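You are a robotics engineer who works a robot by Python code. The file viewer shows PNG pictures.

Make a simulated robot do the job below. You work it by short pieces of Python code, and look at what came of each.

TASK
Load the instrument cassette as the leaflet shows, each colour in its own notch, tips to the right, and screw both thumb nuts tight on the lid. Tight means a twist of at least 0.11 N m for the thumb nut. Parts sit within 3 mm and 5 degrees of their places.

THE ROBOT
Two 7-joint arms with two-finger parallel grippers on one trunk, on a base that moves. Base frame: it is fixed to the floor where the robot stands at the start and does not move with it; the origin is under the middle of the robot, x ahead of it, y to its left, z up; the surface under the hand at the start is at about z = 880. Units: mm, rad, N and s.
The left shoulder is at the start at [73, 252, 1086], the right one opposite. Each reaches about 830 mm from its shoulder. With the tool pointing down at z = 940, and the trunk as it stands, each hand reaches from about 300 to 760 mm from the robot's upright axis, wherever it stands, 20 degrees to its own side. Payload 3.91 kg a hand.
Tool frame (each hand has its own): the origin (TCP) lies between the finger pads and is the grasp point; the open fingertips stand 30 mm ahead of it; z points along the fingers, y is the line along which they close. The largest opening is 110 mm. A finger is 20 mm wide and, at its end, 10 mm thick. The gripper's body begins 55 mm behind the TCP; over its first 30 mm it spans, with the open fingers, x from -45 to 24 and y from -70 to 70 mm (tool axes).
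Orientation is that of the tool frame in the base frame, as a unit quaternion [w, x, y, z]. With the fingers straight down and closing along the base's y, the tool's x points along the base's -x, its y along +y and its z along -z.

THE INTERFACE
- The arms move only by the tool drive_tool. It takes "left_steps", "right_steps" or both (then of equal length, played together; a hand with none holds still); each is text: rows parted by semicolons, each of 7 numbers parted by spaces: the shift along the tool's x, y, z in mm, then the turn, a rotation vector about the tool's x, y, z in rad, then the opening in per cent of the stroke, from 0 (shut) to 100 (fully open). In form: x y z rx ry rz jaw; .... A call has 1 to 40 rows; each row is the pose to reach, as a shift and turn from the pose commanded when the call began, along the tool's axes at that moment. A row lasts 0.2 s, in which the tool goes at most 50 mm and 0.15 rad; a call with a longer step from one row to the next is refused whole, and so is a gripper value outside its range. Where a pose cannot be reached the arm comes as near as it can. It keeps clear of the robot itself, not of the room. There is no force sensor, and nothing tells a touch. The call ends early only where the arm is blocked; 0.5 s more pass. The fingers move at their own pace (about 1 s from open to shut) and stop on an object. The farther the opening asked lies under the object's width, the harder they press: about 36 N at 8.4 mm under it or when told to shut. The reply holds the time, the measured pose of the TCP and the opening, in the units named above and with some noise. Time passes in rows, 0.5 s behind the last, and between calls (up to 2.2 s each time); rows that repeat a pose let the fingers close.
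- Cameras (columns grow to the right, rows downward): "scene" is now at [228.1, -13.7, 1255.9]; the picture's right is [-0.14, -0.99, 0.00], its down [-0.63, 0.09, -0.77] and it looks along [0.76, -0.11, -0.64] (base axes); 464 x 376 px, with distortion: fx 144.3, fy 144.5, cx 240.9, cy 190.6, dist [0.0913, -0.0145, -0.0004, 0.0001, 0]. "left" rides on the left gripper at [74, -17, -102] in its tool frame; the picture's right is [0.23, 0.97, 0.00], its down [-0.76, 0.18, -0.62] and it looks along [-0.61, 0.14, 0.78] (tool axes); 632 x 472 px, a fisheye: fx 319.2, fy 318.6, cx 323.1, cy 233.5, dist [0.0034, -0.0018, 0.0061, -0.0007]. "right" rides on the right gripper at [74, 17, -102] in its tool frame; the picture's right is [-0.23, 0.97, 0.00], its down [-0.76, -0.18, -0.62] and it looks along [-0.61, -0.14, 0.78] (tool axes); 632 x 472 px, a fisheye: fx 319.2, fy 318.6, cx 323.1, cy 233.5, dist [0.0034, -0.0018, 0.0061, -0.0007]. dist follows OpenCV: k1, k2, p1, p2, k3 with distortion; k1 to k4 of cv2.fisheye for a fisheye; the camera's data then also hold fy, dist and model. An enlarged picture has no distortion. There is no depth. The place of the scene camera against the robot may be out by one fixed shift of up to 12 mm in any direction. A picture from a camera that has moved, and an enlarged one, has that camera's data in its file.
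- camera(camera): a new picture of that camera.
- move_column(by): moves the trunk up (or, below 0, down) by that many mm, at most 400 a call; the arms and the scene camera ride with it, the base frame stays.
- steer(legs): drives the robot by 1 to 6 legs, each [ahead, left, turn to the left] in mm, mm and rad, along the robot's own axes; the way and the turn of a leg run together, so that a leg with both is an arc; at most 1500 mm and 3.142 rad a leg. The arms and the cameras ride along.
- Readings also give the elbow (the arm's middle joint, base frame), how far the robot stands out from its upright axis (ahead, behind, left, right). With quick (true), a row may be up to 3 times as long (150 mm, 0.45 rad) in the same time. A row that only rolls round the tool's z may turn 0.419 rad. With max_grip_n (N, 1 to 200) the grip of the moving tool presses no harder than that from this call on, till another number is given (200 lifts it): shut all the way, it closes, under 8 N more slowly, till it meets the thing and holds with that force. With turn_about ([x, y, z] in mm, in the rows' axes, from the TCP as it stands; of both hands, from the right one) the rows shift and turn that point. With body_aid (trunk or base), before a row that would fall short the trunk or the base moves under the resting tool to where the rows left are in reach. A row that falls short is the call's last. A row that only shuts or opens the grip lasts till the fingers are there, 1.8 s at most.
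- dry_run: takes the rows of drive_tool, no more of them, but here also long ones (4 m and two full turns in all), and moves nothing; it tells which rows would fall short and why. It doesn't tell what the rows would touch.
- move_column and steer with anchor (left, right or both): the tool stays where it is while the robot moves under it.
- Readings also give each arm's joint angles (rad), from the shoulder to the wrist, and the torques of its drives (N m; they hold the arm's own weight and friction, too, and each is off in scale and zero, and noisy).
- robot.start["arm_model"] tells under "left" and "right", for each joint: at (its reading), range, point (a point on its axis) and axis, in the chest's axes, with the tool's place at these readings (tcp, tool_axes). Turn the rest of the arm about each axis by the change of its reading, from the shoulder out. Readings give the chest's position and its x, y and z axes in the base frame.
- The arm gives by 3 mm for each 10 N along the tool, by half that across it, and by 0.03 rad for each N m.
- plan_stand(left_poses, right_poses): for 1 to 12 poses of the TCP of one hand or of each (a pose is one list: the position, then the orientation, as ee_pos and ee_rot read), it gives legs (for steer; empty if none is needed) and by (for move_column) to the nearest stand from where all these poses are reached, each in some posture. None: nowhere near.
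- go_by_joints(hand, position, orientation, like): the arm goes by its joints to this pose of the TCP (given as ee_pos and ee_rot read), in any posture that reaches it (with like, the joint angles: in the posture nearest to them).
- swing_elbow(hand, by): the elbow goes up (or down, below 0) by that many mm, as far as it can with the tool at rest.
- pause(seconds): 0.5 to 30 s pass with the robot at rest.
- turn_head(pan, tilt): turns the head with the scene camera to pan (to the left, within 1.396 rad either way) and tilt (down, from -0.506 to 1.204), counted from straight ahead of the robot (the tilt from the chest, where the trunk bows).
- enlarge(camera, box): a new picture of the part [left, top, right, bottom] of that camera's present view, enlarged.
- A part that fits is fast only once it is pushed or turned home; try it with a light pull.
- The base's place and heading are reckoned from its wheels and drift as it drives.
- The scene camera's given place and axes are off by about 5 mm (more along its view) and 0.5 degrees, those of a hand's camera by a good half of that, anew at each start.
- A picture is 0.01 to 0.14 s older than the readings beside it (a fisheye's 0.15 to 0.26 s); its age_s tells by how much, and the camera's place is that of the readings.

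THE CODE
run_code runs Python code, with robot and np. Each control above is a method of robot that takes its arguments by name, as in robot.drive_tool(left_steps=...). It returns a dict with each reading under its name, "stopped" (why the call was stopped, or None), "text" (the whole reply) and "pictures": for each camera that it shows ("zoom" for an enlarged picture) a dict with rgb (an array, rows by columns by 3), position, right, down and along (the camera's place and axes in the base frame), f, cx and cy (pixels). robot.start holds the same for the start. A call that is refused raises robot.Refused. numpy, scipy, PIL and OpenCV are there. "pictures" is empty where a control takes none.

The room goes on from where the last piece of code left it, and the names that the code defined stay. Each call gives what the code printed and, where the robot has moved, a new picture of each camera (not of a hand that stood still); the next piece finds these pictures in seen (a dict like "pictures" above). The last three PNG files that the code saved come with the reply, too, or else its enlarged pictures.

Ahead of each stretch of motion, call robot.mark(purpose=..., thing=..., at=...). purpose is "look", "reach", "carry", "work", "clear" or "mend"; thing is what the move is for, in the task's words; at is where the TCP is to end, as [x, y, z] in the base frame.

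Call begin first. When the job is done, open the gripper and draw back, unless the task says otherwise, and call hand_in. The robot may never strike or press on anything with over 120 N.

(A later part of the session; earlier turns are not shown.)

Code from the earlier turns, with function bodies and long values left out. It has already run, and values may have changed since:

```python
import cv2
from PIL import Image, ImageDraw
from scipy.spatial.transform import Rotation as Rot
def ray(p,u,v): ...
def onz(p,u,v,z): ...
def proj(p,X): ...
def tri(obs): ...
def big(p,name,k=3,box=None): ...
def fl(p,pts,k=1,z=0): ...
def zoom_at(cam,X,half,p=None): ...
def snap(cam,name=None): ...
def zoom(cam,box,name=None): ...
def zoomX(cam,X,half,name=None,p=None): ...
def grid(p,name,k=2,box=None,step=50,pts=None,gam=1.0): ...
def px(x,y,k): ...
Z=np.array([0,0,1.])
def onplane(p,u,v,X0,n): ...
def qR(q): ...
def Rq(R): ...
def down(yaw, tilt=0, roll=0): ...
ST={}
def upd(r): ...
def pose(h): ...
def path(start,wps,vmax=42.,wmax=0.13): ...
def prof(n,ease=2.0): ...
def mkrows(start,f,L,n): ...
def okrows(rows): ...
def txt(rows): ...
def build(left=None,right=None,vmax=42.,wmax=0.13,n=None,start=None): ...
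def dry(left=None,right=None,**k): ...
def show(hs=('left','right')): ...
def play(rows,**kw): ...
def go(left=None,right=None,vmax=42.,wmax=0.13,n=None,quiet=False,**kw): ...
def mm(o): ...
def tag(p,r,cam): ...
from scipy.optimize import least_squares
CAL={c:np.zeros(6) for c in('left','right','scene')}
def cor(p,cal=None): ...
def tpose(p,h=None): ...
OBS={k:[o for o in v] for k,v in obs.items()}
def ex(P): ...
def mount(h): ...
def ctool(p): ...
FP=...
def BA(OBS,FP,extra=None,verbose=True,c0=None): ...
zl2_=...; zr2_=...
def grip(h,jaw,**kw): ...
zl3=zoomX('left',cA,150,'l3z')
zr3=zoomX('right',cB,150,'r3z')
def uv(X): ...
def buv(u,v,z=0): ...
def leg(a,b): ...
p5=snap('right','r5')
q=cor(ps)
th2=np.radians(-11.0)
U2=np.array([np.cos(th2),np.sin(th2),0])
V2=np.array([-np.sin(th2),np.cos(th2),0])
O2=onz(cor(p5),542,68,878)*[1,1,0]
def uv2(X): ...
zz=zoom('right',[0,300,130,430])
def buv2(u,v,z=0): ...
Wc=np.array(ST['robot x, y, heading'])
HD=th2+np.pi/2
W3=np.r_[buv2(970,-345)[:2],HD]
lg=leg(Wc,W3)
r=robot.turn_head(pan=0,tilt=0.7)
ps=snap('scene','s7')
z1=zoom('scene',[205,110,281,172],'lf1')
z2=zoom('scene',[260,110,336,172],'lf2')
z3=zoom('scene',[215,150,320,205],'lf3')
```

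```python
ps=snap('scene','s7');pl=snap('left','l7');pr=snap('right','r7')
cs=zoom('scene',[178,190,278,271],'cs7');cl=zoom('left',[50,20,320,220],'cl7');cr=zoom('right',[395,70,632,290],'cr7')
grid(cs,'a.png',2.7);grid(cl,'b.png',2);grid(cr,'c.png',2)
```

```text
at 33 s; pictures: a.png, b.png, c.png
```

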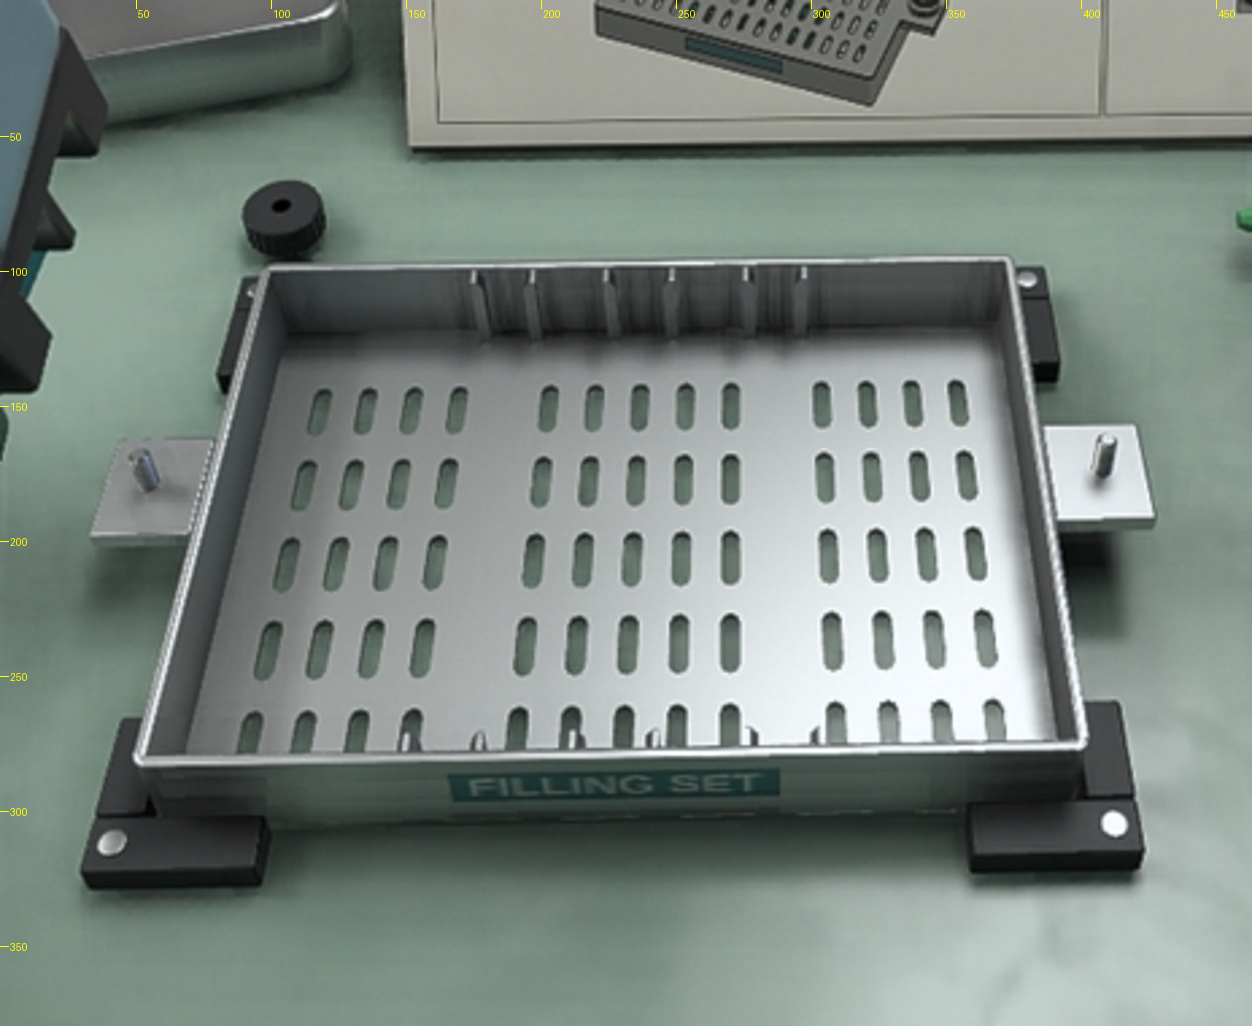

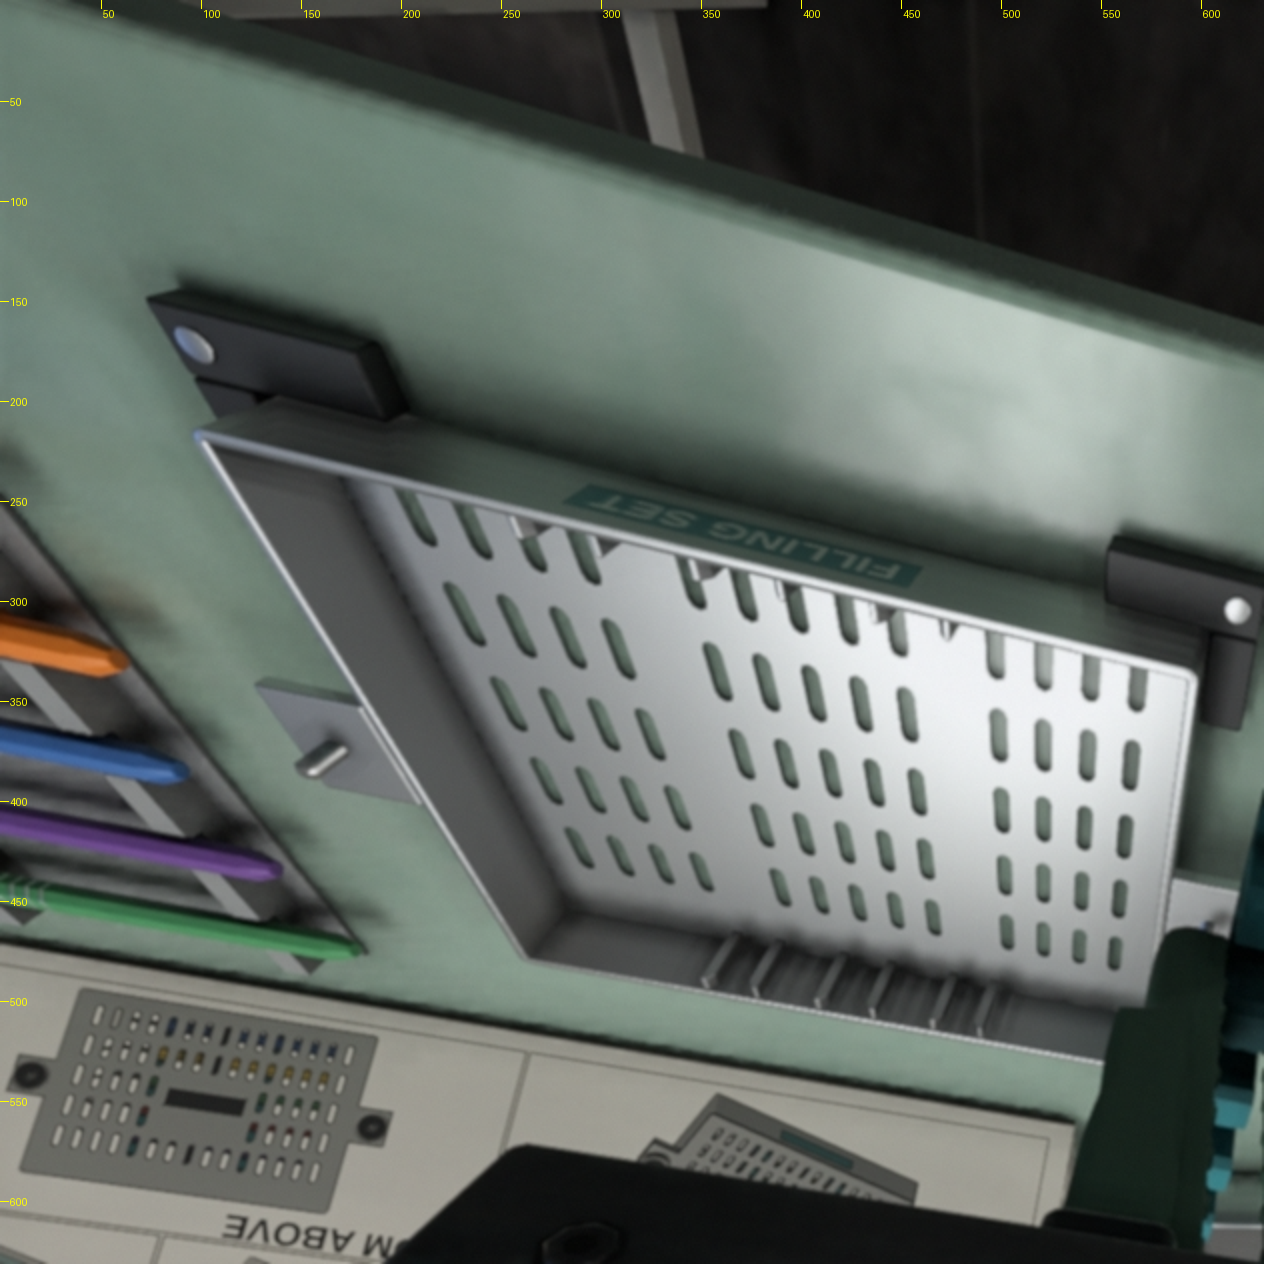

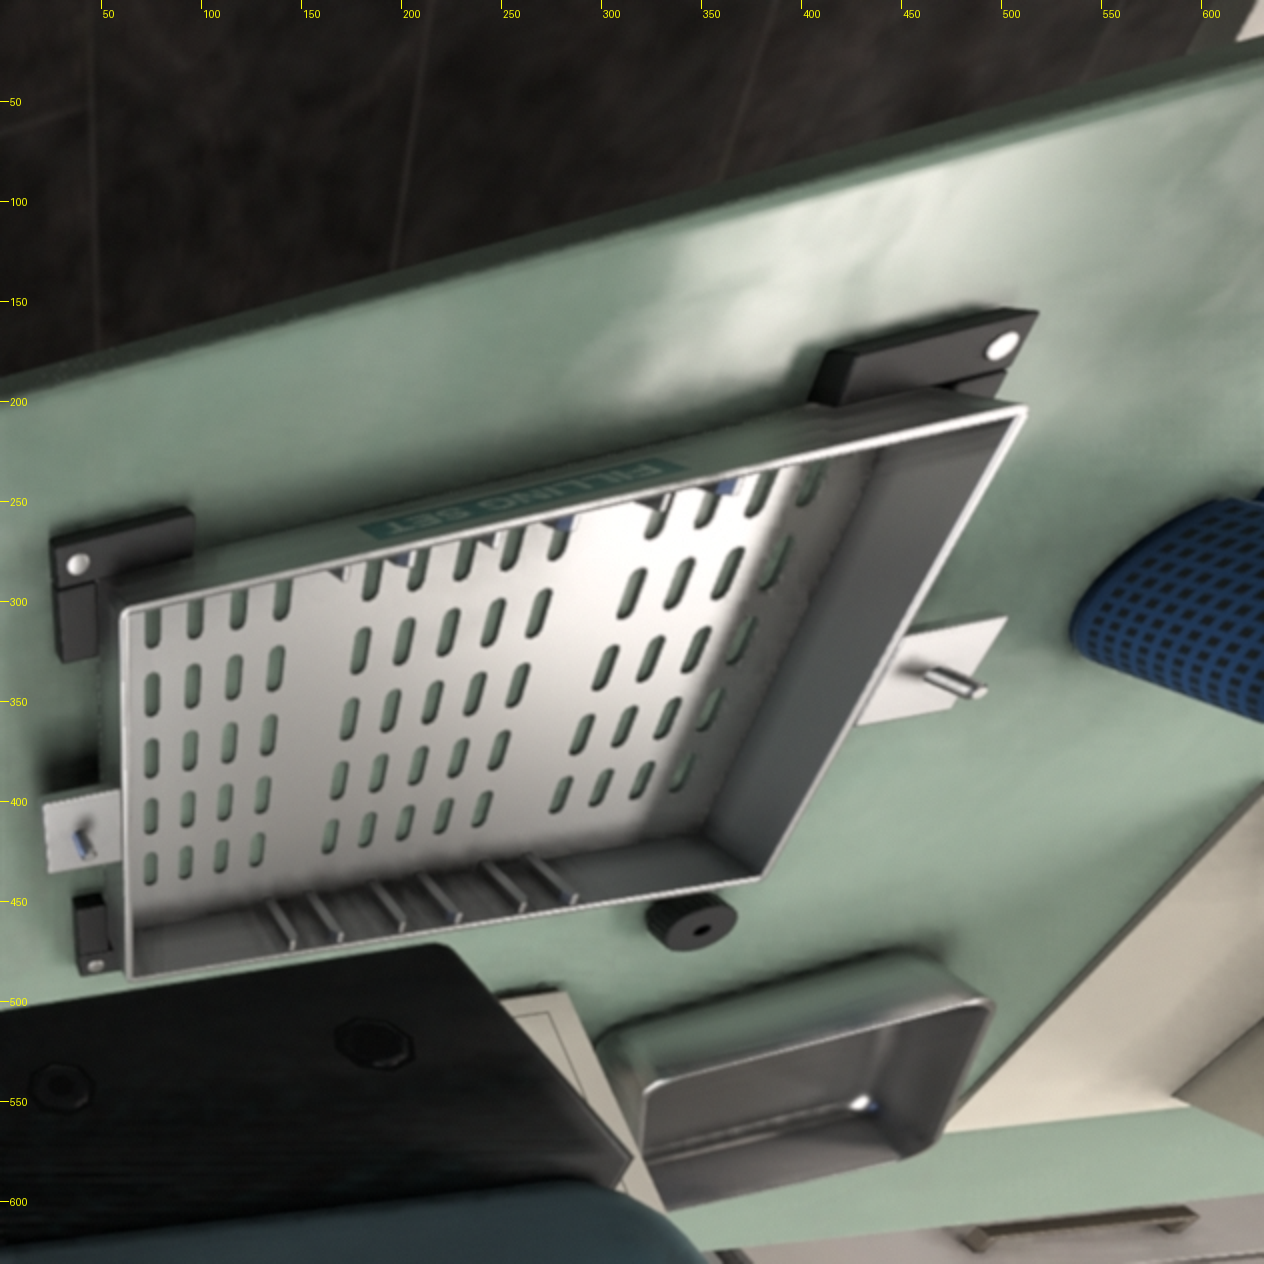

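```python
def T(s=None,l=None,r=None):
    return [(p,*px(*a,k)) for p,a,k in((cs,s,2.7),(cl,l,2),(cr,r,2)) if a]
O7=dict(FR=T((1082,745),(200,437),(124,611)),FL=T((139,761),(1192,675),(1022,411)),BR=T((1010,259),(527,959),(130,977)),BL=T((269,267),None,(762,877)),
 stL=T((141,455),None,(979,690)),stR=T((1107,438),(304,769),(88,853)),scFL=T((112,843),(1237,610),(1002,345)),scFR=T((1114,824),(194,344),(78,564)),scBR=T((1027,279),None,(95,965)),
 s1_1=T((321,649),(1088,755),(728,573)),s1_14=T((986,638),(464,614),(152,694)),s4_1=T((366,410),(1079,946),(642,780)),s4_14=T((958,403),(579,848),(150,868)),
 nut2=T((282,206),None,(702,929)))
for i,(a,b,c) in enumerate(zip([(476,274),(531,273),(609,272),(671,271),(747,270),(803,270)],[(980,1031),(932,1023),(872,1013),(818,1002),(755,992),(706,983)],[(572,898),(522,906),(457,917),(401,926),(339,937),(292,945)])): O7['rb%d'%i]=T(a,b,c)
for i,(a,b,c) in enumerate(zip([(407,741),(479,741),(572,738),(654,737),(752,735),(818,734)],[(945,630),(875,614),(782,591),(696,569),(594,544),(521,526)],[(730,485),(663,502),(567,522),(491,540),(402,559),(344,572)])): O7['rf%d'%i]=T(a,b,c)
OBS['Rnt'].append((zr2_,*px(395,29,1.6)));OBS['Rft'].append((zr2_,*px(316,56,1.6)));OBS['Rnb'].append((zr2_,*px(409,17,1.6)))
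OBS['Anbl'].append((zl2_,*px(658,41,1.6)));OBS['Anbr'].append((zl2_,*px(571,19,1.6)));OBS['Aftl'].append((zl2_,*px(436,784,1.6)));OBS['Aftr'].append((zl2_,*px(389,775,1.6)))
ALL={**OBS,**O7}
def ex2(P): return ex(P)+[(P[k][2]-P['FR'][2])/0.2 for k in('FL','BR','BL')]+[(P[k][2]-P['s1_1'][2])/0.2 for k in('s1_14','s4_1','s4_14')]
cal,P=BA(ALL,FP,ex2)
c0=(P['FR']+P['FL']+P['BR']+P['BL'])/4;ex_=P['FR']+P['BR']-P['FL']-P['BL'];ang=np.arctan2(ex_[1],ex_[0]);print(c0,np.degrees(ang))
Rc=Rot.from_euler('z',ang)
for k in O7: print(k,Rc.inv().apply(P[k]-c0*[1,1,0]))
```

```text
left [ 3.76 -5.12  8.63] [-0.61  0.43 -0.02] sd [0.51 1.38 1.2 ] [0.12 0.1  0.1 ]
right [-0.05 -7.82  6.14] [-0.58 -0.12  0.45] sd [0.66 1.46 1.46] [0.19 0.16 0.13]
scene [ 6.8  21.09 -8.41] [ 1.53 -0.13  0.13] sd [1.45 1.27 0.86] [0.18 0.15 0.14]
finger [11.72  7.45 22.7  20.29] rms 1.5470123793844681 max 7.451517724331686 263
Rnt [ 349.45 -183.16  885.18] [0.48 0.51 1.69]
Rft [ 358.74 -184.49  885.14] [0.44 0.53 1.71]
Lnt [368.47 -51.61 885.23] [0.45 0.51 1.69]
Lft [378.05 -52.92 885.21] [0.5  0.52 1.69]
Lnb [368.85 -52.12 867.59] [0.57 0.82 1.79]
lidc [ 401.56 -193.76  869.33] [0.67 0.76 1.93]
Rnb [ 349.62 -182.92  867.56] [0.46 0.54 1.78]
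Anbl [638.08  12.83 867.55] [0.62 0.41 1.79]
Anbr [637.25   3.29 867.52] [0.65 0.4  1.79]
Antl [637.76  12.63 885.17] [0.66 0.45 1.69]
Aftl [773.13  -3.2  885.2 ] [1.39 0.52 1.7 ]
Aftr [771.62 -13.36 885.19] [1.31 0.5  1.7 ]
FR [1351.3  -561.7   895.72] [0.99 0.63 1.89]
FL [1158.73 -523.41  895.72] [0.73 0.83 1.89]
BR [1378.52 -426.87  895.71] [1.05 1.08 1.9 ]
BL [1185.58 -387.66  895.75] [0.98 1.46 1.9 ]
stL [1161.2  -456.81  911.34] [1.04 1.57 2.31]
stR [1379.79 -497.62  907.14] [1.23 0.95 2.01]
scFL [1149.85 -530.31  878.44] [0.93 0.87 2.11]
scFR [1356.99 -571.5   877.92] [1.21 0.64 2.13]
scBR [1389.02 -412.53  870.05] [0.94 3.06 3.43]
s1_1 [1192.36 -488.88  870.78] [0.65 0.85 1.87]
s1_14 [1345.31 -519.49  870.77] [0.81 0.72 1.87]
s4_1 [1206.06 -420.39  870.78] [0.64 1.06 1.88]
s4_14 [1359.17 -451.28  870.77] [0.95 0.93 1.88]
nut2 [1187.39 -350.45  882.13] [1.15 2.47 2.65]
rb0 [1238.91 -401.26  894.38] [0.61 1.28 1.98]
rb1 [1253.87 -404.88  895.01] [0.6  1.27 1.98]
rb2 [1273.48 -408.36  894.82] [0.59 1.22 1.96]
rb3 [1290.31 -411.77  894.54] [0.67 1.26 1.99]
rb4 [1309.84 -415.49  894.74] [0.7  1.23 2.  ]
rb5 [1324.73 -418.52  894.67] [0.79 1.24 2.03]
rf0 [1213.7  -530.46  893.86] [0.54 0.69 1.88]
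rf1 [1228.19 -533.49  894.4 ] [0.51 0.67 1.85]
rf2 [1247.9  -536.84  893.1 ] [0.47 0.67 1.84]
rf3 [1264.86 -540.51  893.36] [0.46 0.64 1.83]
rf4 [1284.91 -544.44  893.02] [0.49 0.65 1.83]
rf5 [1298.49 -547.37  893.3 ] [0.53 0.65 1.84]
[1268.53 -474.91  895.73] -11.367506299683663
FR [ 98.25 -68.77 895.72]
FL [-98.09 -69.19 895.72]
BR [ 98.36  68.77 895.71]
BL [-98.53  69.19 895.75]
stL [-108.79   -3.41  911.34]
stR [113.55  -0.34 907.14]
scFL [-105.44  -77.71  878.44]
scFR [105.76 -77.26 877.92]
scBR [105.83  84.9  870.05]
s1_1 [-71.92 -28.71 870.78]
s1_14 [ 84.06 -28.58 870.77]
s4_1 [-72.    41.14 870.78]
s4_14 [ 84.2   41.03 870.77]
nut2 [-104.08  106.03  882.13]
rb0 [-43.56  66.36 894.38]
rb1 [-28.18  65.76 895.01]
rb2 [ -8.27  66.22 894.82]
rb3 [  8.91  66.19 894.54]
rb4 [ 28.79  66.39 894.74]
rb5 [ 43.98  66.36 894.67]
rf0 [-42.81 -65.27 893.86]
rf1 [-28.   -65.38 894.4 ]
rf2 [ -8.03 -64.78 893.1 ]
rf3 [  9.33 -65.04 893.36]
rf4 [ 29.76 -64.94 893.02]
rf5 [ 43.66 -65.13 893.3 ]
at 33 s; pictures: none, as the robot has not moved
```

```python
for k,o in O7.items():
    oo=[(cor(p),u,v) for p,u,v in o]
    if len(oo)==3:
        X,res=tri(oo[1:]);print(k,X,res,'scene',proj(oo[0][0],X)-oo[0][1:], tri([oo[0],oo[1]])[0],tri([oo[0],oo[2]])[0])
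for p in(cl,cr):
    t,R=ctool(p);t2,R2=tpose(p);print(p['cam'],t,t2-t,np.degrees((R2*R.inv()).as_rotvec()),p['f'],p['cx'],p['cy'])
print(cs['position'],cs['along'],cs['right'],ST['robot x, y, heading'],ST['chest position'],ST['head pan, tilt'])
```

```text
FR [1352.15 -564.36  904.61] [0.7 0.7] scene [ 6.06 14.23] [1348.86 -562.04  910.27] [1351.51 -559.97  903.63]
FL [1158.25 -525.63  903.46] [0.3 0.3] scene [-3.47 15.  ] [1159.4  -522.27  905.35] [1161.   -524.23  907.81]
BR [1377.93 -430.56  904.58] [1.6 1.6] scene [2.75 9.67] [1377.11 -427.98  908.09] [1378.63 -421.5   899.11]
stR [1379.44 -500.81  916.44] [0.8 0.8] scene [ 5.71 13.16] [1376.38 -498.81  921.73] [1379.74 -491.83  910.82]
scFL [1149.16 -532.88  885.64] [0.7 0.7] scene [-3.89 16.2 ] [1150.55 -529.93  889.45] [1152.47 -531.68  890.84]
scFR [1357.68 -574.32  886.9 ] [0.4 0.4] scene [ 6.11 15.52] [1354.14 -571.82  893.19] [1357.13 -570.22  887.48]
s1_1 [1192.   -491.88  878.56] [0.8 0.8] scene [-2.2  13.78] [1193.23 -487.17  879.14] [1194.1  -490.56  882.8 ]
s1_14 [1345.53 -522.66  879.66] [0.8 0.8] scene [ 4.11 13.31] [1343.31 -520.39  885.01] [1345.17 -517.86  878.78]
s4_1 [1205.64 -424.16  878.8 ] [1.3 1.3] scene [-0.91 11.13] [1206.91 -417.46  877.62] [1206.3  -421.6   880.58]
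s4_14 [1359.   -454.95  879.59] [1.3 1.3] scene [ 3.91 10.33] [1356.86 -453.25  884.58] [1358.84 -446.63  874.2 ]
rb0 [1238.32 -405.3   902.63] [1.3 1.3] scene [-0.48 11.06] [1240.02 -398.14  901.77] [1238.49 -401.44  903.27]
rb1 [1253.49 -409.1   903.51] [1.4 1.4] scene [ 1.19 11.14] [1254.18 -404.1   905.01] [1252.62 -403.15  902.21]
rb2 [1272.81 -412.5   903.45] [1.5 1.5] scene [ 0.32 10.76] [1274.19 -406.97  904.18] [1272.68 -407.74  902.97]
rb3 [1289.83 -415.96  903.27] [1.3 1.3] scene [ 2.08 11.08] [1289.92 -412.21  905.97] [1288.93 -408.7   900.72]
rb4 [1309.25 -419.6   903.64] [1.3 1.3] scene [ 1.99 10.51] [1309.32 -416.1   906.35] [1308.67 -412.49  900.87]
rb5 [1324.16 -422.51  903.68] [1.3 1.3] scene [ 2.81 10.15] [1323.43 -419.92  907.18] [1323.5  -414.21  899.63]
rf0 [1213.56 -533.1   901.94] [0.9 0.9] scene [ 0.12 16.08] [1213.67 -530.23  906.45] [1214.35 -530.47  904.8 ]
rf1 [1228.13 -536.03  902.79] [0.7 0.7] scene [ 0.05 14.92] [1228.28 -533.18  906.48] [1228.96 -533.65  905.64]
rf2 [1247.92 -539.59  901.58] [0.8 0.8] scene [ 2.03 15.91] [1247.1  -537.05  906.93] [1247.87 -536.24  903.36]
rf3 [1264.99 -543.18  902.04] [0.6 0.6] scene [ 2.88 15.68] [1263.65 -540.88  907.63] [1264.63 -539.38  903.23]
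rf4 [1285.08 -547.21  901.84] [0.6 0.6] scene [ 3.31 16.05] [1283.51 -544.68  907.36] [1284.75 -543.36  903.09]
rf5 [1298.72 -550.12  902.22] [0.6 0.6] scene [ 3.84 15.99] [1296.83 -547.61  907.82] [1298.29 -546.07  903.16]
left [1137.41 -525.05 1028.78] [-1.01 -0.65 -0.58] [ 0.02 -0.07  0.16] 435.8 636.1 574.2
right [1425.11 -607.16 1030.07] [-0.31 -1.84 -1.57] [-0.06  0.02 -0.  ] 439.0 -101.8 451.6
[1247.4 -725.1 1256.3] [ 0.16  0.75 -0.64] [ 0.98 -0.21  0.  ] [1201.7, -949.1, 1.356] [1212.0, -895.0, 1096.5] [-0.002, 0.698]
at 33 s; pictures: none, as the robot has not moved
```

```python
from scipy import ndimage as ndi
def projN(p,X):
    X=np.atleast_2d(X)-np.array(p['position']);c=np.c_[X@p['right'],X@p['down'],X@p['along']]
    fx=p['f'];fy=p.get('fy',fx);m=p.get('model')
    if m=='fisheye':
        r=np.maximum(np.hypot(c[:,0],c[:,1]),1e-9);t=np.arctan2(r,c[:,2]);k=p['dist']
        td=t*(1+k[0]*t**2+k[1]*t**4+k[2]*t**6+k[3]*t**8);x,y=td*c[:,0]/r,td*c[:,1]/r
    else:
        x,y=c[:,0]/c[:,2],c[:,1]/c[:,2]
        if m=='radial':
            k1,k2,p1,p2,k3=p['dist'];r2=x*x+y*y;s=1+k1*r2+k2*r2**2+k3*r2**3
            x,y=x*s+2*p1*x*y+p2*(r2+2*x*x),y*s+p1*(r2+2*y*y)+2*p2*x*y
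    return np.c_[fx*x+p['cx'],fy*y+p['cy']]
def inframe(p,F):
    # the picture's camera expressed in frame F=(origin,Rot)
    q=dict(p);Ri=F[1].inv();q['position']=Ri.apply(np.array(p['position'])-F[0])
    for k in('right','down','along'):q[k]=Ri.apply(np.array(p[k],float))
    return q
def ortho(q,z,ext,res=0.2):
    xs=np.arange(ext[0],ext[1],res);ys=np.arange(ext[3],ext[2],-res);X,Y=np.meshgrid(xs,ys)
    uv_=projN(q,np.c_[X.ravel(),Y.ravel(),np.full(X.size,z)]).astype(np.float32)
    return cv2.remap(q['rgb'],uv_[:,0].reshape(X.shape),uv_[:,1].reshape(X.shape),cv2.INTER_CUBIC)
def orthosave(q,z,ext,name,res=0.2,step=10,gam=1,pts=None,lines=None):
    a=ortho(q,z,ext,res)
    if gam!=1:a=(255*(a/255.)**gam).astype(np.uint8)
    im=Image.fromarray(a);d=ImageDraw.Draw(im)
    for x in np.arange(np.ceil(ext[0]/step)*step,ext[1],step):
        u=(x-ext[0])/res;d.line([u,0,u,8],fill=(255,255,0));d.text((u+2,8),'%g'%x,fill=(255,255,0))
    for y in np.arange(np.ceil(ext[2]/step)*step,ext[3],step):
        v=(ext[3]-y)/res;d.line([0,v,8,v],fill=(255,255,0));d.text((10,v-5),'%g'%y,fill=(255,255,0))
    for X in (pts if pts is not None else []):
        u=(X[0]-ext[0])/res;v=(ext[3]-X[1])/res;d.line([u-4,v,u+4,v],fill=(255,0,0));d.line([u,v-4,u,v+4],fill=(255,0,0))
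    if name: im.save(name)
    return im
H7={k:tri([(cor(p),u,v) for p,u,v in o if p['cam']!='scene'])[0] for k,o in O7.items() if len(o)==3}
ex_=H7['FR']-H7['FL']+H7['s1_14']-H7['s1_1']+H7['s4_14']-H7['s4_1'];ang=np.arctan2(ex_[1],ex_[0])
c0=(H7['FL']+H7['BR'])/2;FC=(np.array([c0[0],c0[1],879.2]),Rot.from_euler('z',ang));print(FC[0],np.degrees(ang))
for k in H7: print(k,FC[1].inv().apply(H7[k]-FC[0]))
orthosave(inframe(cor(cl),FC),0,(-120,120,-90,90),'a.png');orthosave(inframe(cor(cr),FC),0,(-120,120,-90,90),'b.png')
```

```text
[1268.09 -478.09  879.2 ] -11.326186091532229
FR [ 99.37 -68.08  25.41]
FL [-98.36 -68.18  24.26]
BR [98.36 68.18 25.38]
stR [113.64  -0.41  37.24]
scFL [-105.86  -77.08    6.44]
scFR [106.75 -76.76   7.7 ]
s1_1 [-71.9  -28.46  -0.64]
s1_14 [ 84.68 -28.49   0.46]
s4_1 [-71.83  40.62  -0.4 ]
s4_14 [84.59 40.55  0.39]
rb0 [-43.49  65.53  23.43]
rb1 [-27.87  64.79  24.31]
rb2 [-8.25 65.24 24.25]
rb3 [ 9.12 65.2  24.07]
rb4 [28.87 65.43 24.44]
rb5 [44.06 65.52 24.48]
rf0 [-42.67 -64.64  22.74]
rf1 [-27.81 -64.65  23.59]
rf2 [ -7.7  -64.26  22.38]
rf3 [  9.74 -64.43  22.84]
rf4 [ 30.23 -64.43  22.64]
rf5 [ 44.18 -64.6   23.02]
at 33 s; pictures: a.png, b.png
```

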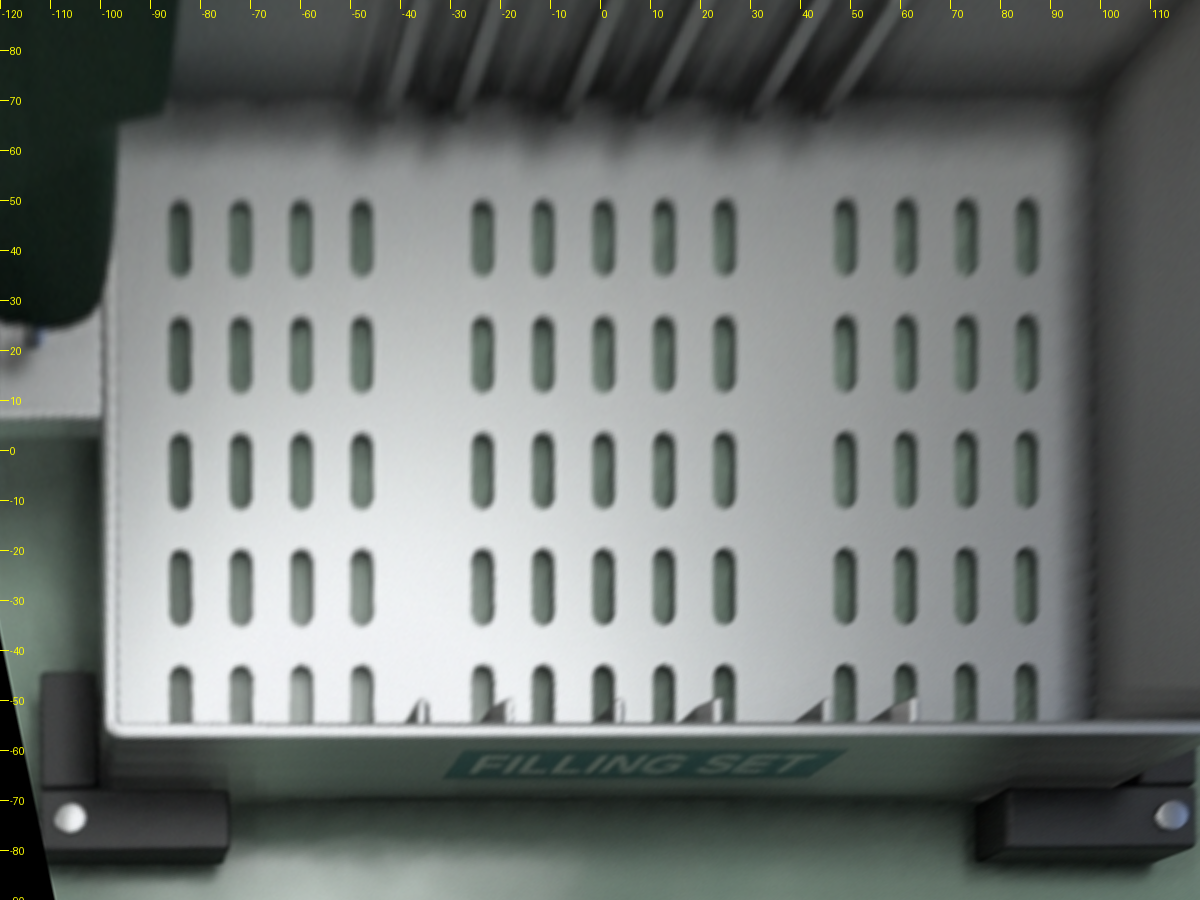

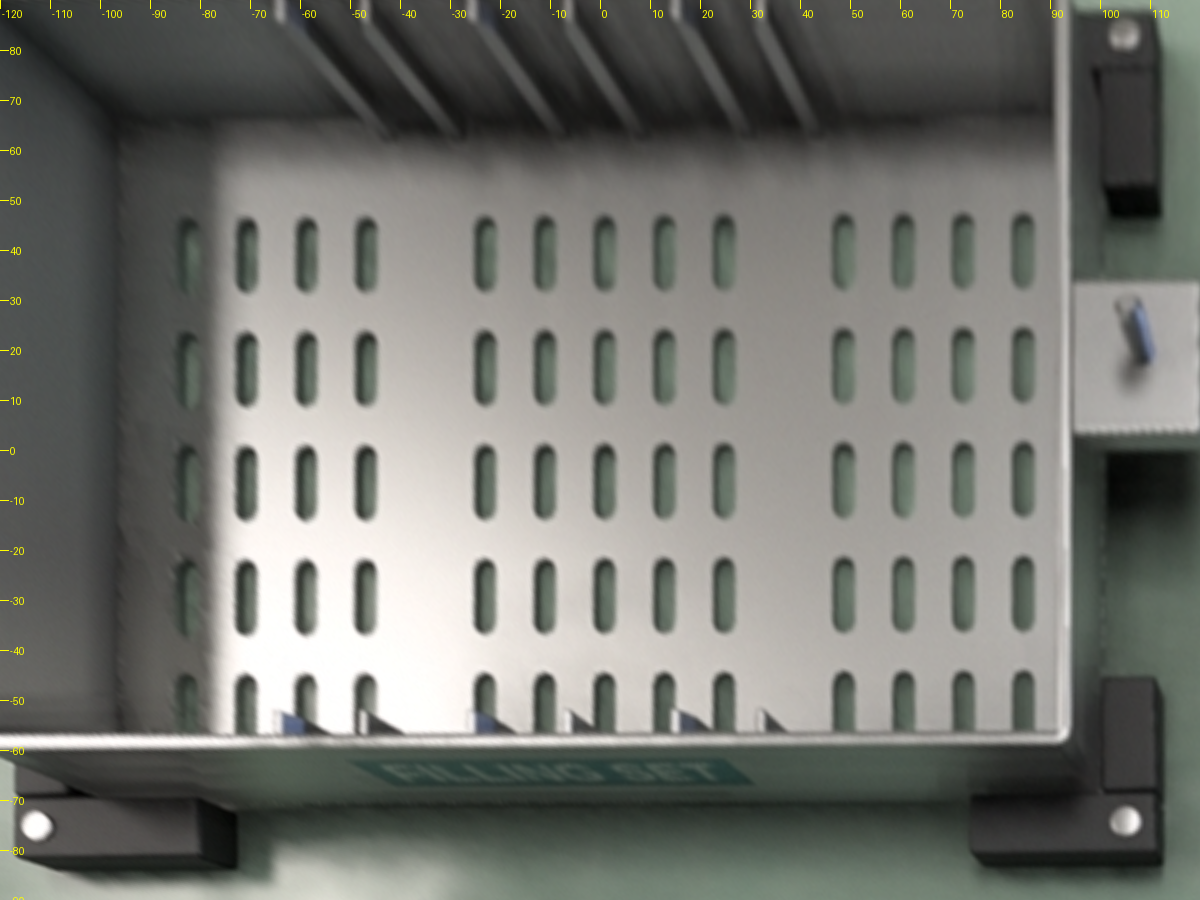

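```python
SLOTS=np.array([[12*(i-7),-5+23*(j-2),0.] for i in range(15) if i not in(4,10) for j in range(5)])
def stadium(res,w,l,pad):
    xs=np.arange(-(w/2+pad),w/2+pad+1e-6,res);ys=np.arange(-(l/2+pad),l/2+pad+1e-6,res);X,Y=np.meshgrid(xs,ys)
    d=np.hypot(X,np.maximum(np.abs(Y)-(l-w)/2,0))-w/2
    return (np.clip(d/0.7,-1,1)).astype(np.float32),xs,ys
def findslots(q,S3,search=3.,thr=0.8,w=4.6,l=15.2,res=0.2):
    Tm,xs,ys=stadium(res,w,l,1.6);out=[]
    H,W=q['rgb'].shape[:2]
    for X in S3:
        u,v=projN(q,X)[0]
        if not(8<u<W-8 and 8<v<H-8):continue
        n=int(round(search/res));ext=(X[0]+xs[0]-n*res,X[0]+xs[-1]+n*res+res/2,X[1]+ys[0]-n*res-res/2,X[1]+ys[-1]+n*res)
        g=ortho(q,X[2],ext,res).astype(np.float32);g=np.log(g[...,0]*.5+g[...,2]*.5+8)
        m=cv2.matchTemplate(g,Tm,cv2.TM_CCOEFF_NORMED);j,i=np.unravel_index(m.argmax(),m.shape)
        if m[j,i]<thr or i in(0,m.shape[1]-1) or j in(0,m.shape[0]-1):continue
        di=(m[j,i-1]-m[j,i+1])/(2*(m[j,i-1]-2*m[j,i]+m[j,i+1]));dj=(m[j-1,i]-m[j+1,i])/(2*(m[j-1,i]-2*m[j,i]+m[j+1,i]))
        Y=X+[(i+di-n)*res,-(j+dj-n)*res,0];out.append((X,projN(q,Y)[0],m[j,i]))
    return out
def moved(q,x):
    q=dict(q);R=Rot.from_rotvec(x[3:]);q['position']=q['position']+x[:3]
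    for k in('right','down','along'):q[k]=R.apply(q[k])
    return q
def pnp(q,X,uvs,sp=5.,sr=0.01,spx=0.5):
    f=lambda x:np.r_[((projN(moved(q,x),X)-uvs)/spx).ravel(),x[:3]/sp,x[3:]/sr]
    s=least_squares(f,np.zeros(6),loss='soft_l1',x_scale=[1,1,1,.005,.005,.005]);return moved(q,s.x),s.x,np.sqrt(np.mean(s.fun[:-6]**2))*spx
def locate(p,F=None,S3=None,extra=(),search=4.,verbose=True,sp=5.,sr=0.01,**k):
    q0=q=inframe(cor(p),F or FC);S3=SLOTS if S3 is None else S3
    for sr_ in(search,1.6):
        o=findslots(q,S3,sr_,**k);X=np.array([a[0] for a in o]+[e[0] for e in extra]);uvs=np.array([a[1] for a in o]+[e[1] for e in extra])
        q,x,rms=pnp(q0,X,uvs,sp,sr)
    q['slots']=(X,uvs)
    if verbose:print(p['cam'],'n',len(o),'rms px %.2f'%rms,'shift',x[:3],'rot',np.degrees(x[3:]))
    return q
ql=locate(cl);qr=locate(cr)
q=inframe(cor(cs),FC);ks=[k for k in H7];q,x,rms=pnp(q,np.array([FC[1].inv().apply(H7[k]-FC[0]) for k in ks]),np.array([O7[k][0][1:] for k in ks]),20,0.03);print(x,rms)
o=findslots(q,SLOTS,2.5);qs,x,rms=pnp(q,np.array([a[0] for a in o]),np.array([a[1] for a in o]));print(len(o),x,rms)
mp={id(cs):qs,id(cl):ql,id(cr):qr}
M7={}
for k,o in O7.items():
    M7[k],res=tri([(mp[id(p)],u,v) for p,u,v in o]);print(k,M7[k],res)
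```

```text
left n 52 rms px 0.04 shift [-0.43  1.91 -1.07] rot [-0.35 -0.04 -0.16]
right n 48 rms px 0.07 shift [ 0.3  -0.57 -0.99] rot [ 0.21  0.27 -0.17]
[ 4.77 -5.21  5.21 -0.01  0.01  0.  ] 0.5871300572115965
52 [-4.73 -1.54 -2.02  0.01 -0.01 -0.01] 0.04991381024432531
FR [ 98.6  -67.91  24.52] [0.3 0.4 0.3]
FL [-98.49 -67.96  24.84] [0.1 0.2 0.4]
BR [98.4  68.75 24.25] [0.5 0.3 0.8]
BL [-98.19  68.61  25.14] [0.3 0.3]
stL [-111.84   -0.71   37.9 ] [0.2 0.2]
stR [113.12   0.31  36.32] [1.  0.4 0.7]
scFL [-105.91  -76.79    7.27] [0.1 0.  0. ]
scFR [105.98 -76.6    7.  ] [0.2 0.1 0.1]
scBR [106.07  78.68   5.12] [0.4 0.4]
s1_1 [-71.97 -28.26  -0.15] [0.4 0.3 0.1]
s1_14 [ 84.09 -28.25  -0.18] [0.3 0.1 0.2]
s4_1 [-71.89  40.72  -0.12] [0.4 0.2 0.2]
s4_14 [84.07 40.75 -0.44] [0.4 0.2 0.4]
nut2 [-104.39  105.7    10.18] [0.2 0.2]
rb0 [-43.55  66.09  23.29] [0.9 0.4 0.5]
rb1 [-28.31  65.42  24.07] [1.  0.5 0.6]
rb2 [-8.35 65.85 23.83] [0.8 0.2 0.6]
rb3 [ 8.65 65.89 23.6 ] [1.  0.5 0.6]
rb4 [28.56 66.05 23.8 ] [0.7 0.2 0.5]
rb5 [43.63 66.06 23.73] [0.6 0.3 0.4]
rf0 [-43.37 -64.18  22.96] [0.5 0.2 0.5]
rf1 [-28.4  -64.33  23.53] [0.1 0.1 0.1]
rf2 [ -8.59 -63.8   22.32] [0.6 0.2 0.5]
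rf3 [  8.8  -63.99  22.63] [0.6 0.3 0.4]
rf4 [ 29.37 -63.94  22.33] [0.6 0.2 0.4]
rf5 [ 43.33 -64.12  22.62] [0.6 0.2 0.4]
at 33 s; pictures: none, as the robot has not moved
```

```python
SLOTS[:,1]-=0.35
def rebox(p_old):  # same part of the view as an older enlargement, from now
    return p_old
zl4=zoom('left',[255,15,395,155],'l7rail');zr4=zoom('right',[235,30,375,170],'r7rail')
def warp_to(src,dst):
    # src picture resampled into dst's pinhole (same camera axes)
    s=src['f']/dst['f'];M=np.array([[s,0,src['cx']-s*dst['cx']],[0,s,src['cy']-s*dst['cy']]])
    return cv2.warpAffine(src['rgb'],M,dst['rgb'].shape[1::-1],flags=cv2.INTER_CUBIC|cv2.WARP_INVERSE_MAP)
for nm,a,b in(('a.png',zl3,zl4),('b.png',zr3,zr4)):
    im=np.hstack([warp_to(a,b),b['rgb']]);im=(255*(im/255.)**0.65).astype(np.uint8);Image.fromarray(im).save(nm)
```

```text
at 33 s; pictures: a.png, b.png
```

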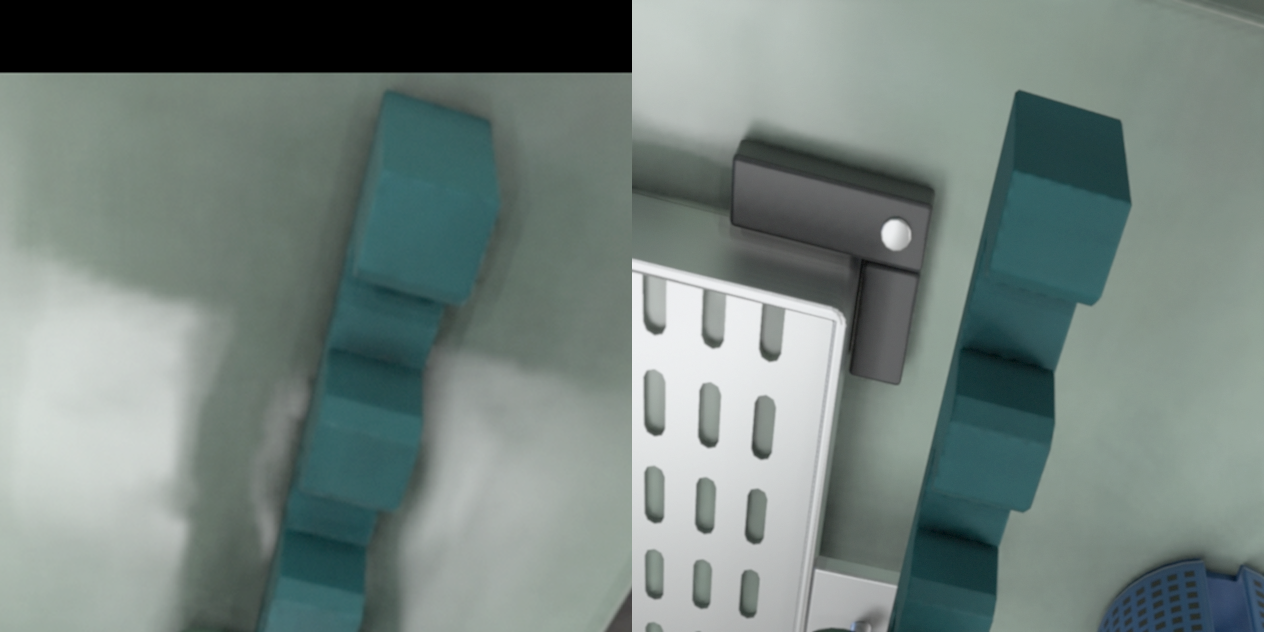

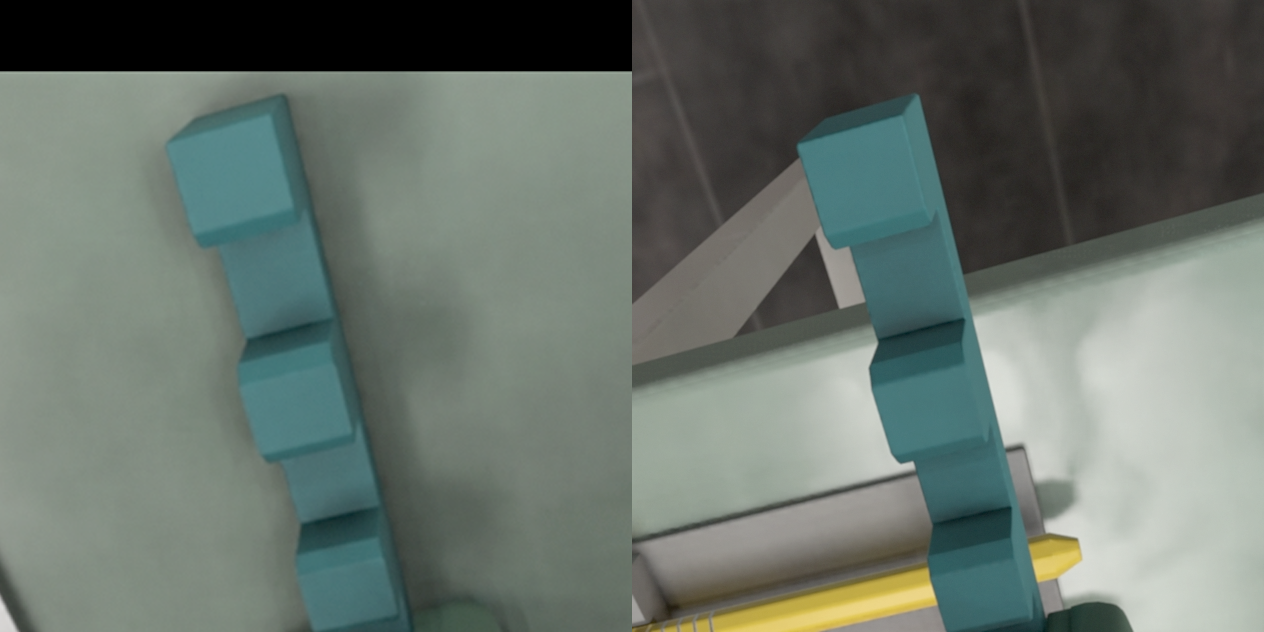

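```python
def withpose(p,src):
    q=dict(p)
    for k in('position','right','down','along'):q[k]=src[k]
    return q
def toolq(q):
    # tool pose from a corrected camera pose (any frame)
    c=CAL[q['cam']];M2=np.c_[q['right'],q['down'],q['along']];M=M2@Rot.from_rotvec(c[3:]).as_matrix().T
    d=dict(cam=q['cam'],position=q['position']-M@c[:3],right=M[:,0],down=M[:,1],along=M[:,2]);return ctool(d)
def mul(A,B): return (A[0]+A[1].apply(B[0]),A[1]*B[1])
def inv(A): return (-A[1].inv().apply(A[0]),A[1].inv())
HELD={}
for h,z4,z3,pts in(('left',zl4,zl3,[(386,90,877.8),(490,121,877.8),(381,172,895.4),(499,205,895.4)]),('right',zr4,zr3,[(166,144,895.4),(270,112,895.4),(286,94,877.8)])):
    q=cor(withpose(z4,z3));t,R=toolq(q);X=np.array([onz(q,*a) for a in pts]);print(h,X,R.inv().apply(X-t),sep='\n')
    yy=R.apply([0,1,0]);fw=np.cross(yy,Z);fw/=np.linalg.norm(fw);near=X[:4 if h=='left' else 2].mean(0)
    c=near+fw*66.6;c[2]=877.8
    Fr=(c,Rot.from_matrix(np.c_[np.cross(fw,Z),fw,Z]))   # rail frame: x right, y along, z up, origin at its foot
    HELD[h]=mul(inv((t,R)),Fr);print('rail in tool',HELD[h][0])
def tocas(X): return FC[1].inv().apply(np.array(X)-FC[0])
def cas(*X): return FC[0]+FC[1].apply(np.array(X,float).ravel())
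def place(h,X,yaw=0.):  # tool pose that puts the held part at X (cassette frame)
    return mul(mul(FC,(np.array(X,float),Rot.from_euler('z',yaw))),inv(HELD[h]))
p_,R_=place('left',[-36,0,36]);print(p_,tocas(p_),tocas(pose('left')[0]))
q=inframe(cor(pl),FC);print('basket',tri([(q,402,214),(inframe(cor(ps),FC),160,232)]))
L=[(p_+[0,0,35]+0.25*(pose('left')[0]-p_)*[1,1,0],R_,0),(p_,R_,0,25)]
dry(left=L)
```

```text
left
[[635.77   2.94 877.8 ]
 [636.96  12.51 877.8 ]
 [635.86   2.84 895.4 ]
 [637.    12.51 895.4 ]]
[[69.27 -4.63 17.8 ]
 [69.29  5.01 17.79]
 [64.52 -4.74  0.85]
 [64.59  5.01  0.83]]
rail in tool [ 5.02  0.16 35.42]
right
[[ 360.65 -183.89  895.4 ]
 [ 351.   -182.61  895.4 ]
 [ 351.02 -182.54  877.8 ]]
[[66.5  -5.14 15.38]
 [66.69  4.59 15.4 ]
 [66.7   4.54 33.  ]]
rail in tool [ 0.08 -0.32 33.29]
[1232.05 -475.49  950.69] [-35.85  -4.53  71.49] [-119.78  -72.54  149.  ]
basket (array([-154.31,  -57.71,  115.43]), array([15.4, 15.4]))
5 rows: every row is in reach
at 33 s; pictures: scene
```

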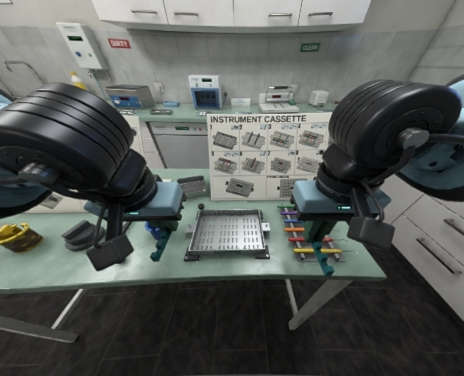

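```python
b=onz(q,391,160,-1.5);print('basket base',b,'handle',onplane(q,402,215,b,np.array([0,1.,0])))
robot.mark(purpose='carry',thing='left notched rail',at=list(p_))
go(left=L)
def look(h,name=None,box=None,**k):
    p=zoom(h,box or [130,0,510,300],name);q=locate(p,**k);return p,q,toolq(q)
def rel(Tq,h):
    t,R=mul(Tq,HELD[h]);return t,R.as_euler('xyz',degrees=True)
p,q,Tq=look('left','l8');print(rel(Tq,'left'),Tq[0],tocas(pose('left')[0]))
def box3(T,sx,sy,z0,z1): return [T[0]+T[1].apply([a*sx,b*sy,c]) for a in(-1,1) for b in(-1,1) for c in(z0,z1)]
RIM=[[a*98.4,b*68.3,24.7] for a in(-1,1) for b in(-1,1)]+[[a*x,b*65,23.5] for a in(-1,1) for b in(-1,1) for x in(8.6,28.6,43.5)]
grid(q,'a.png',2,pts=box3(mul(Tq,HELD['left']),4.8,66.6,0,17.6)+RIM,gam=0.8)
```

```text
basket base [-197.31    8.21   -1.5 ] handle [-200.49    8.21   65.34]
t 34.7 rows 5
left [1232.5 -476.2  952.5] yaw,tilt,roll [78.45 15.34  0.08] open 9.0 q [2.25, 0.457, -1.578, 2.004, -1.696, 1.564, -1.587]
left n 52 rms px 0.20 shift [ 1.13  1.54 -0.12] rot [-0.41  0.04 -0.24]
(array([-33.47,  -0.08,  37.  ]), array([-0.41,  0.08, -0.53])) [-33.31  -4.36  72.51] [-35.27  -5.13  73.3 ]
at 35 s; pictures: scene, left, a.png
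```

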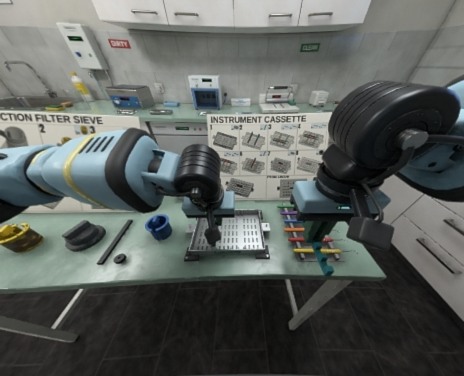

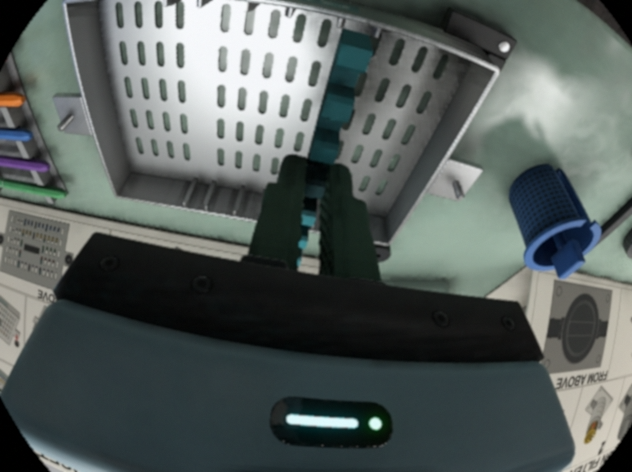

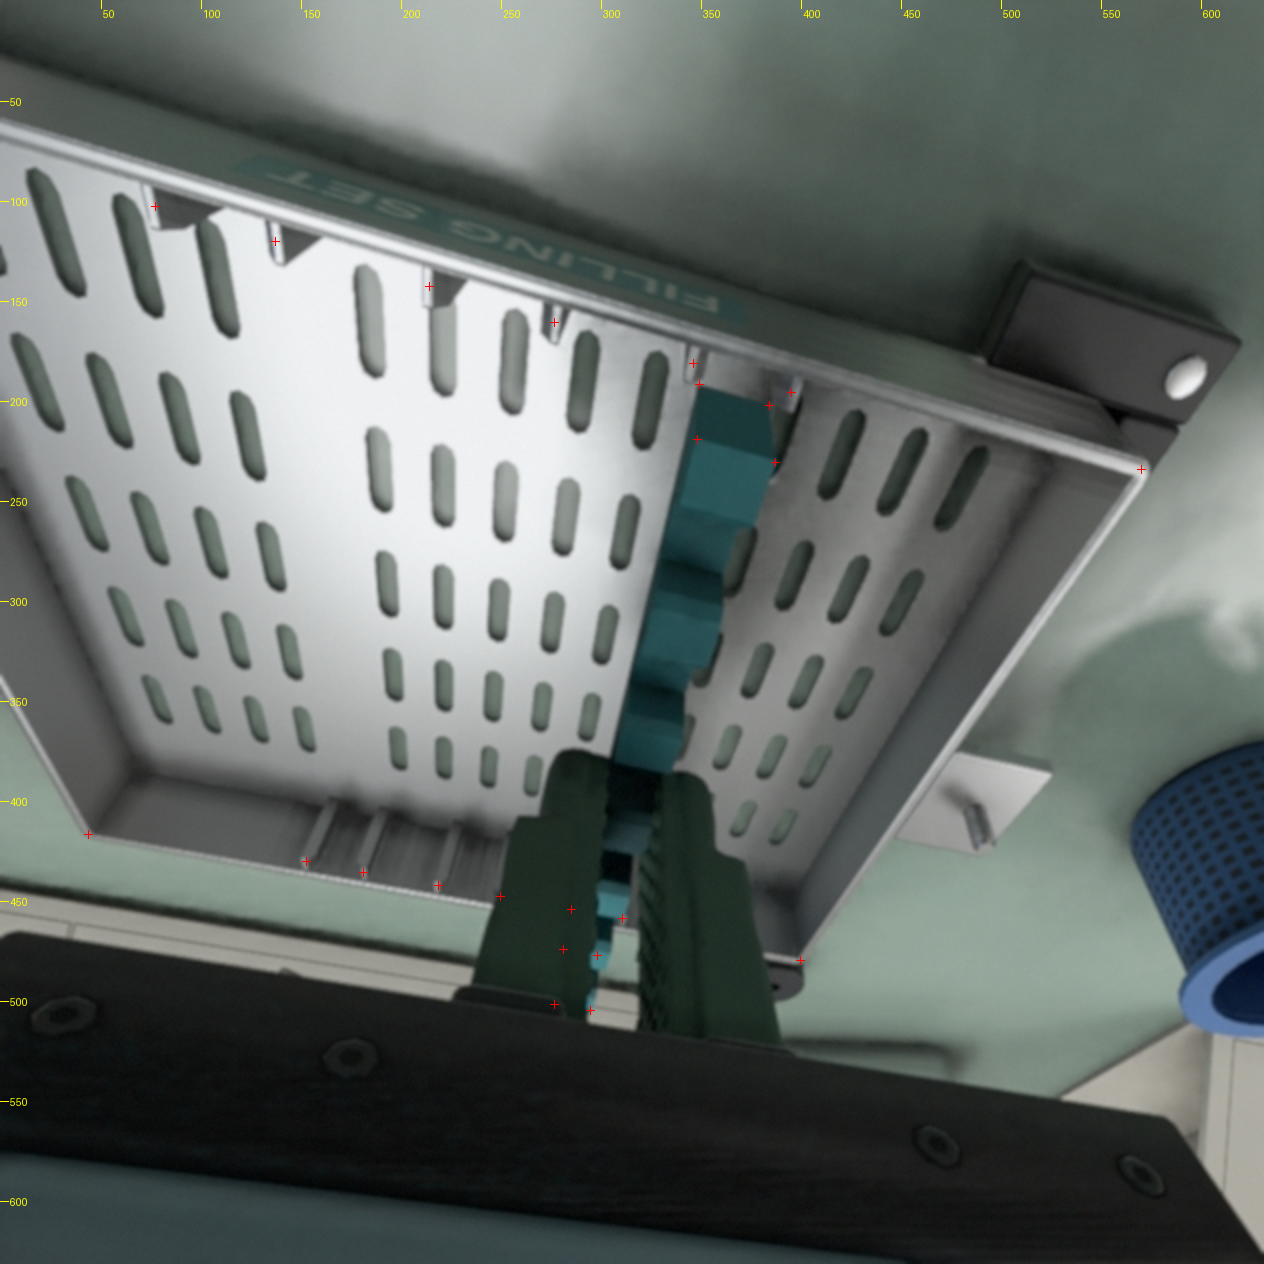

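```python
def tgt(h,Tq,X,yaw=0.,R=None):
    Tt=mul((np.array(X,float),R if R is not None else Rot.from_euler('z',yaw)),inv(HELD[h]))
    return mul(pose(h),mul(inv(Tq),Tt))
LOG=[(p,q)]
go(left=[(*tgt('left',Tq,[-36,0,29]),0,6),(*tgt('left',Tq,[-36,0,20]),0,6)])
p,q,Tq=look('left','l9');LOG.append((p,q));print(rel(Tq,'left'),Tq[0],tocas(pose('left')[0]))
z=zoom('left',[290,0,410,120]);qz=withpose(z,q);grid(qz,'a.png',1.5,pts=box3(mul(Tq,HELD['left']),4.8,66.6,0,17.6),gam=0.8)
```

```text
t 35.7 rows 4
left [1230.7 -475.3  936.6] yaw,tilt,roll [79.27 16.51 -0.08] open 9.5 q [2.225, 0.466, -1.602, 2.028, -1.752, 1.548, -1.552]
left n 46 rms px 0.35 shift [0.32 2.16 1.62] rot [-0.51  0.01 -0.13]
(array([-37.01,   1.28,  23.18]), array([ 0.8 , -0.  ,  0.35])) [-36.84  -3.74  58.6 ] [-37.21  -4.6   57.4 ]
at 36 s; pictures: scene, left, a.png
```

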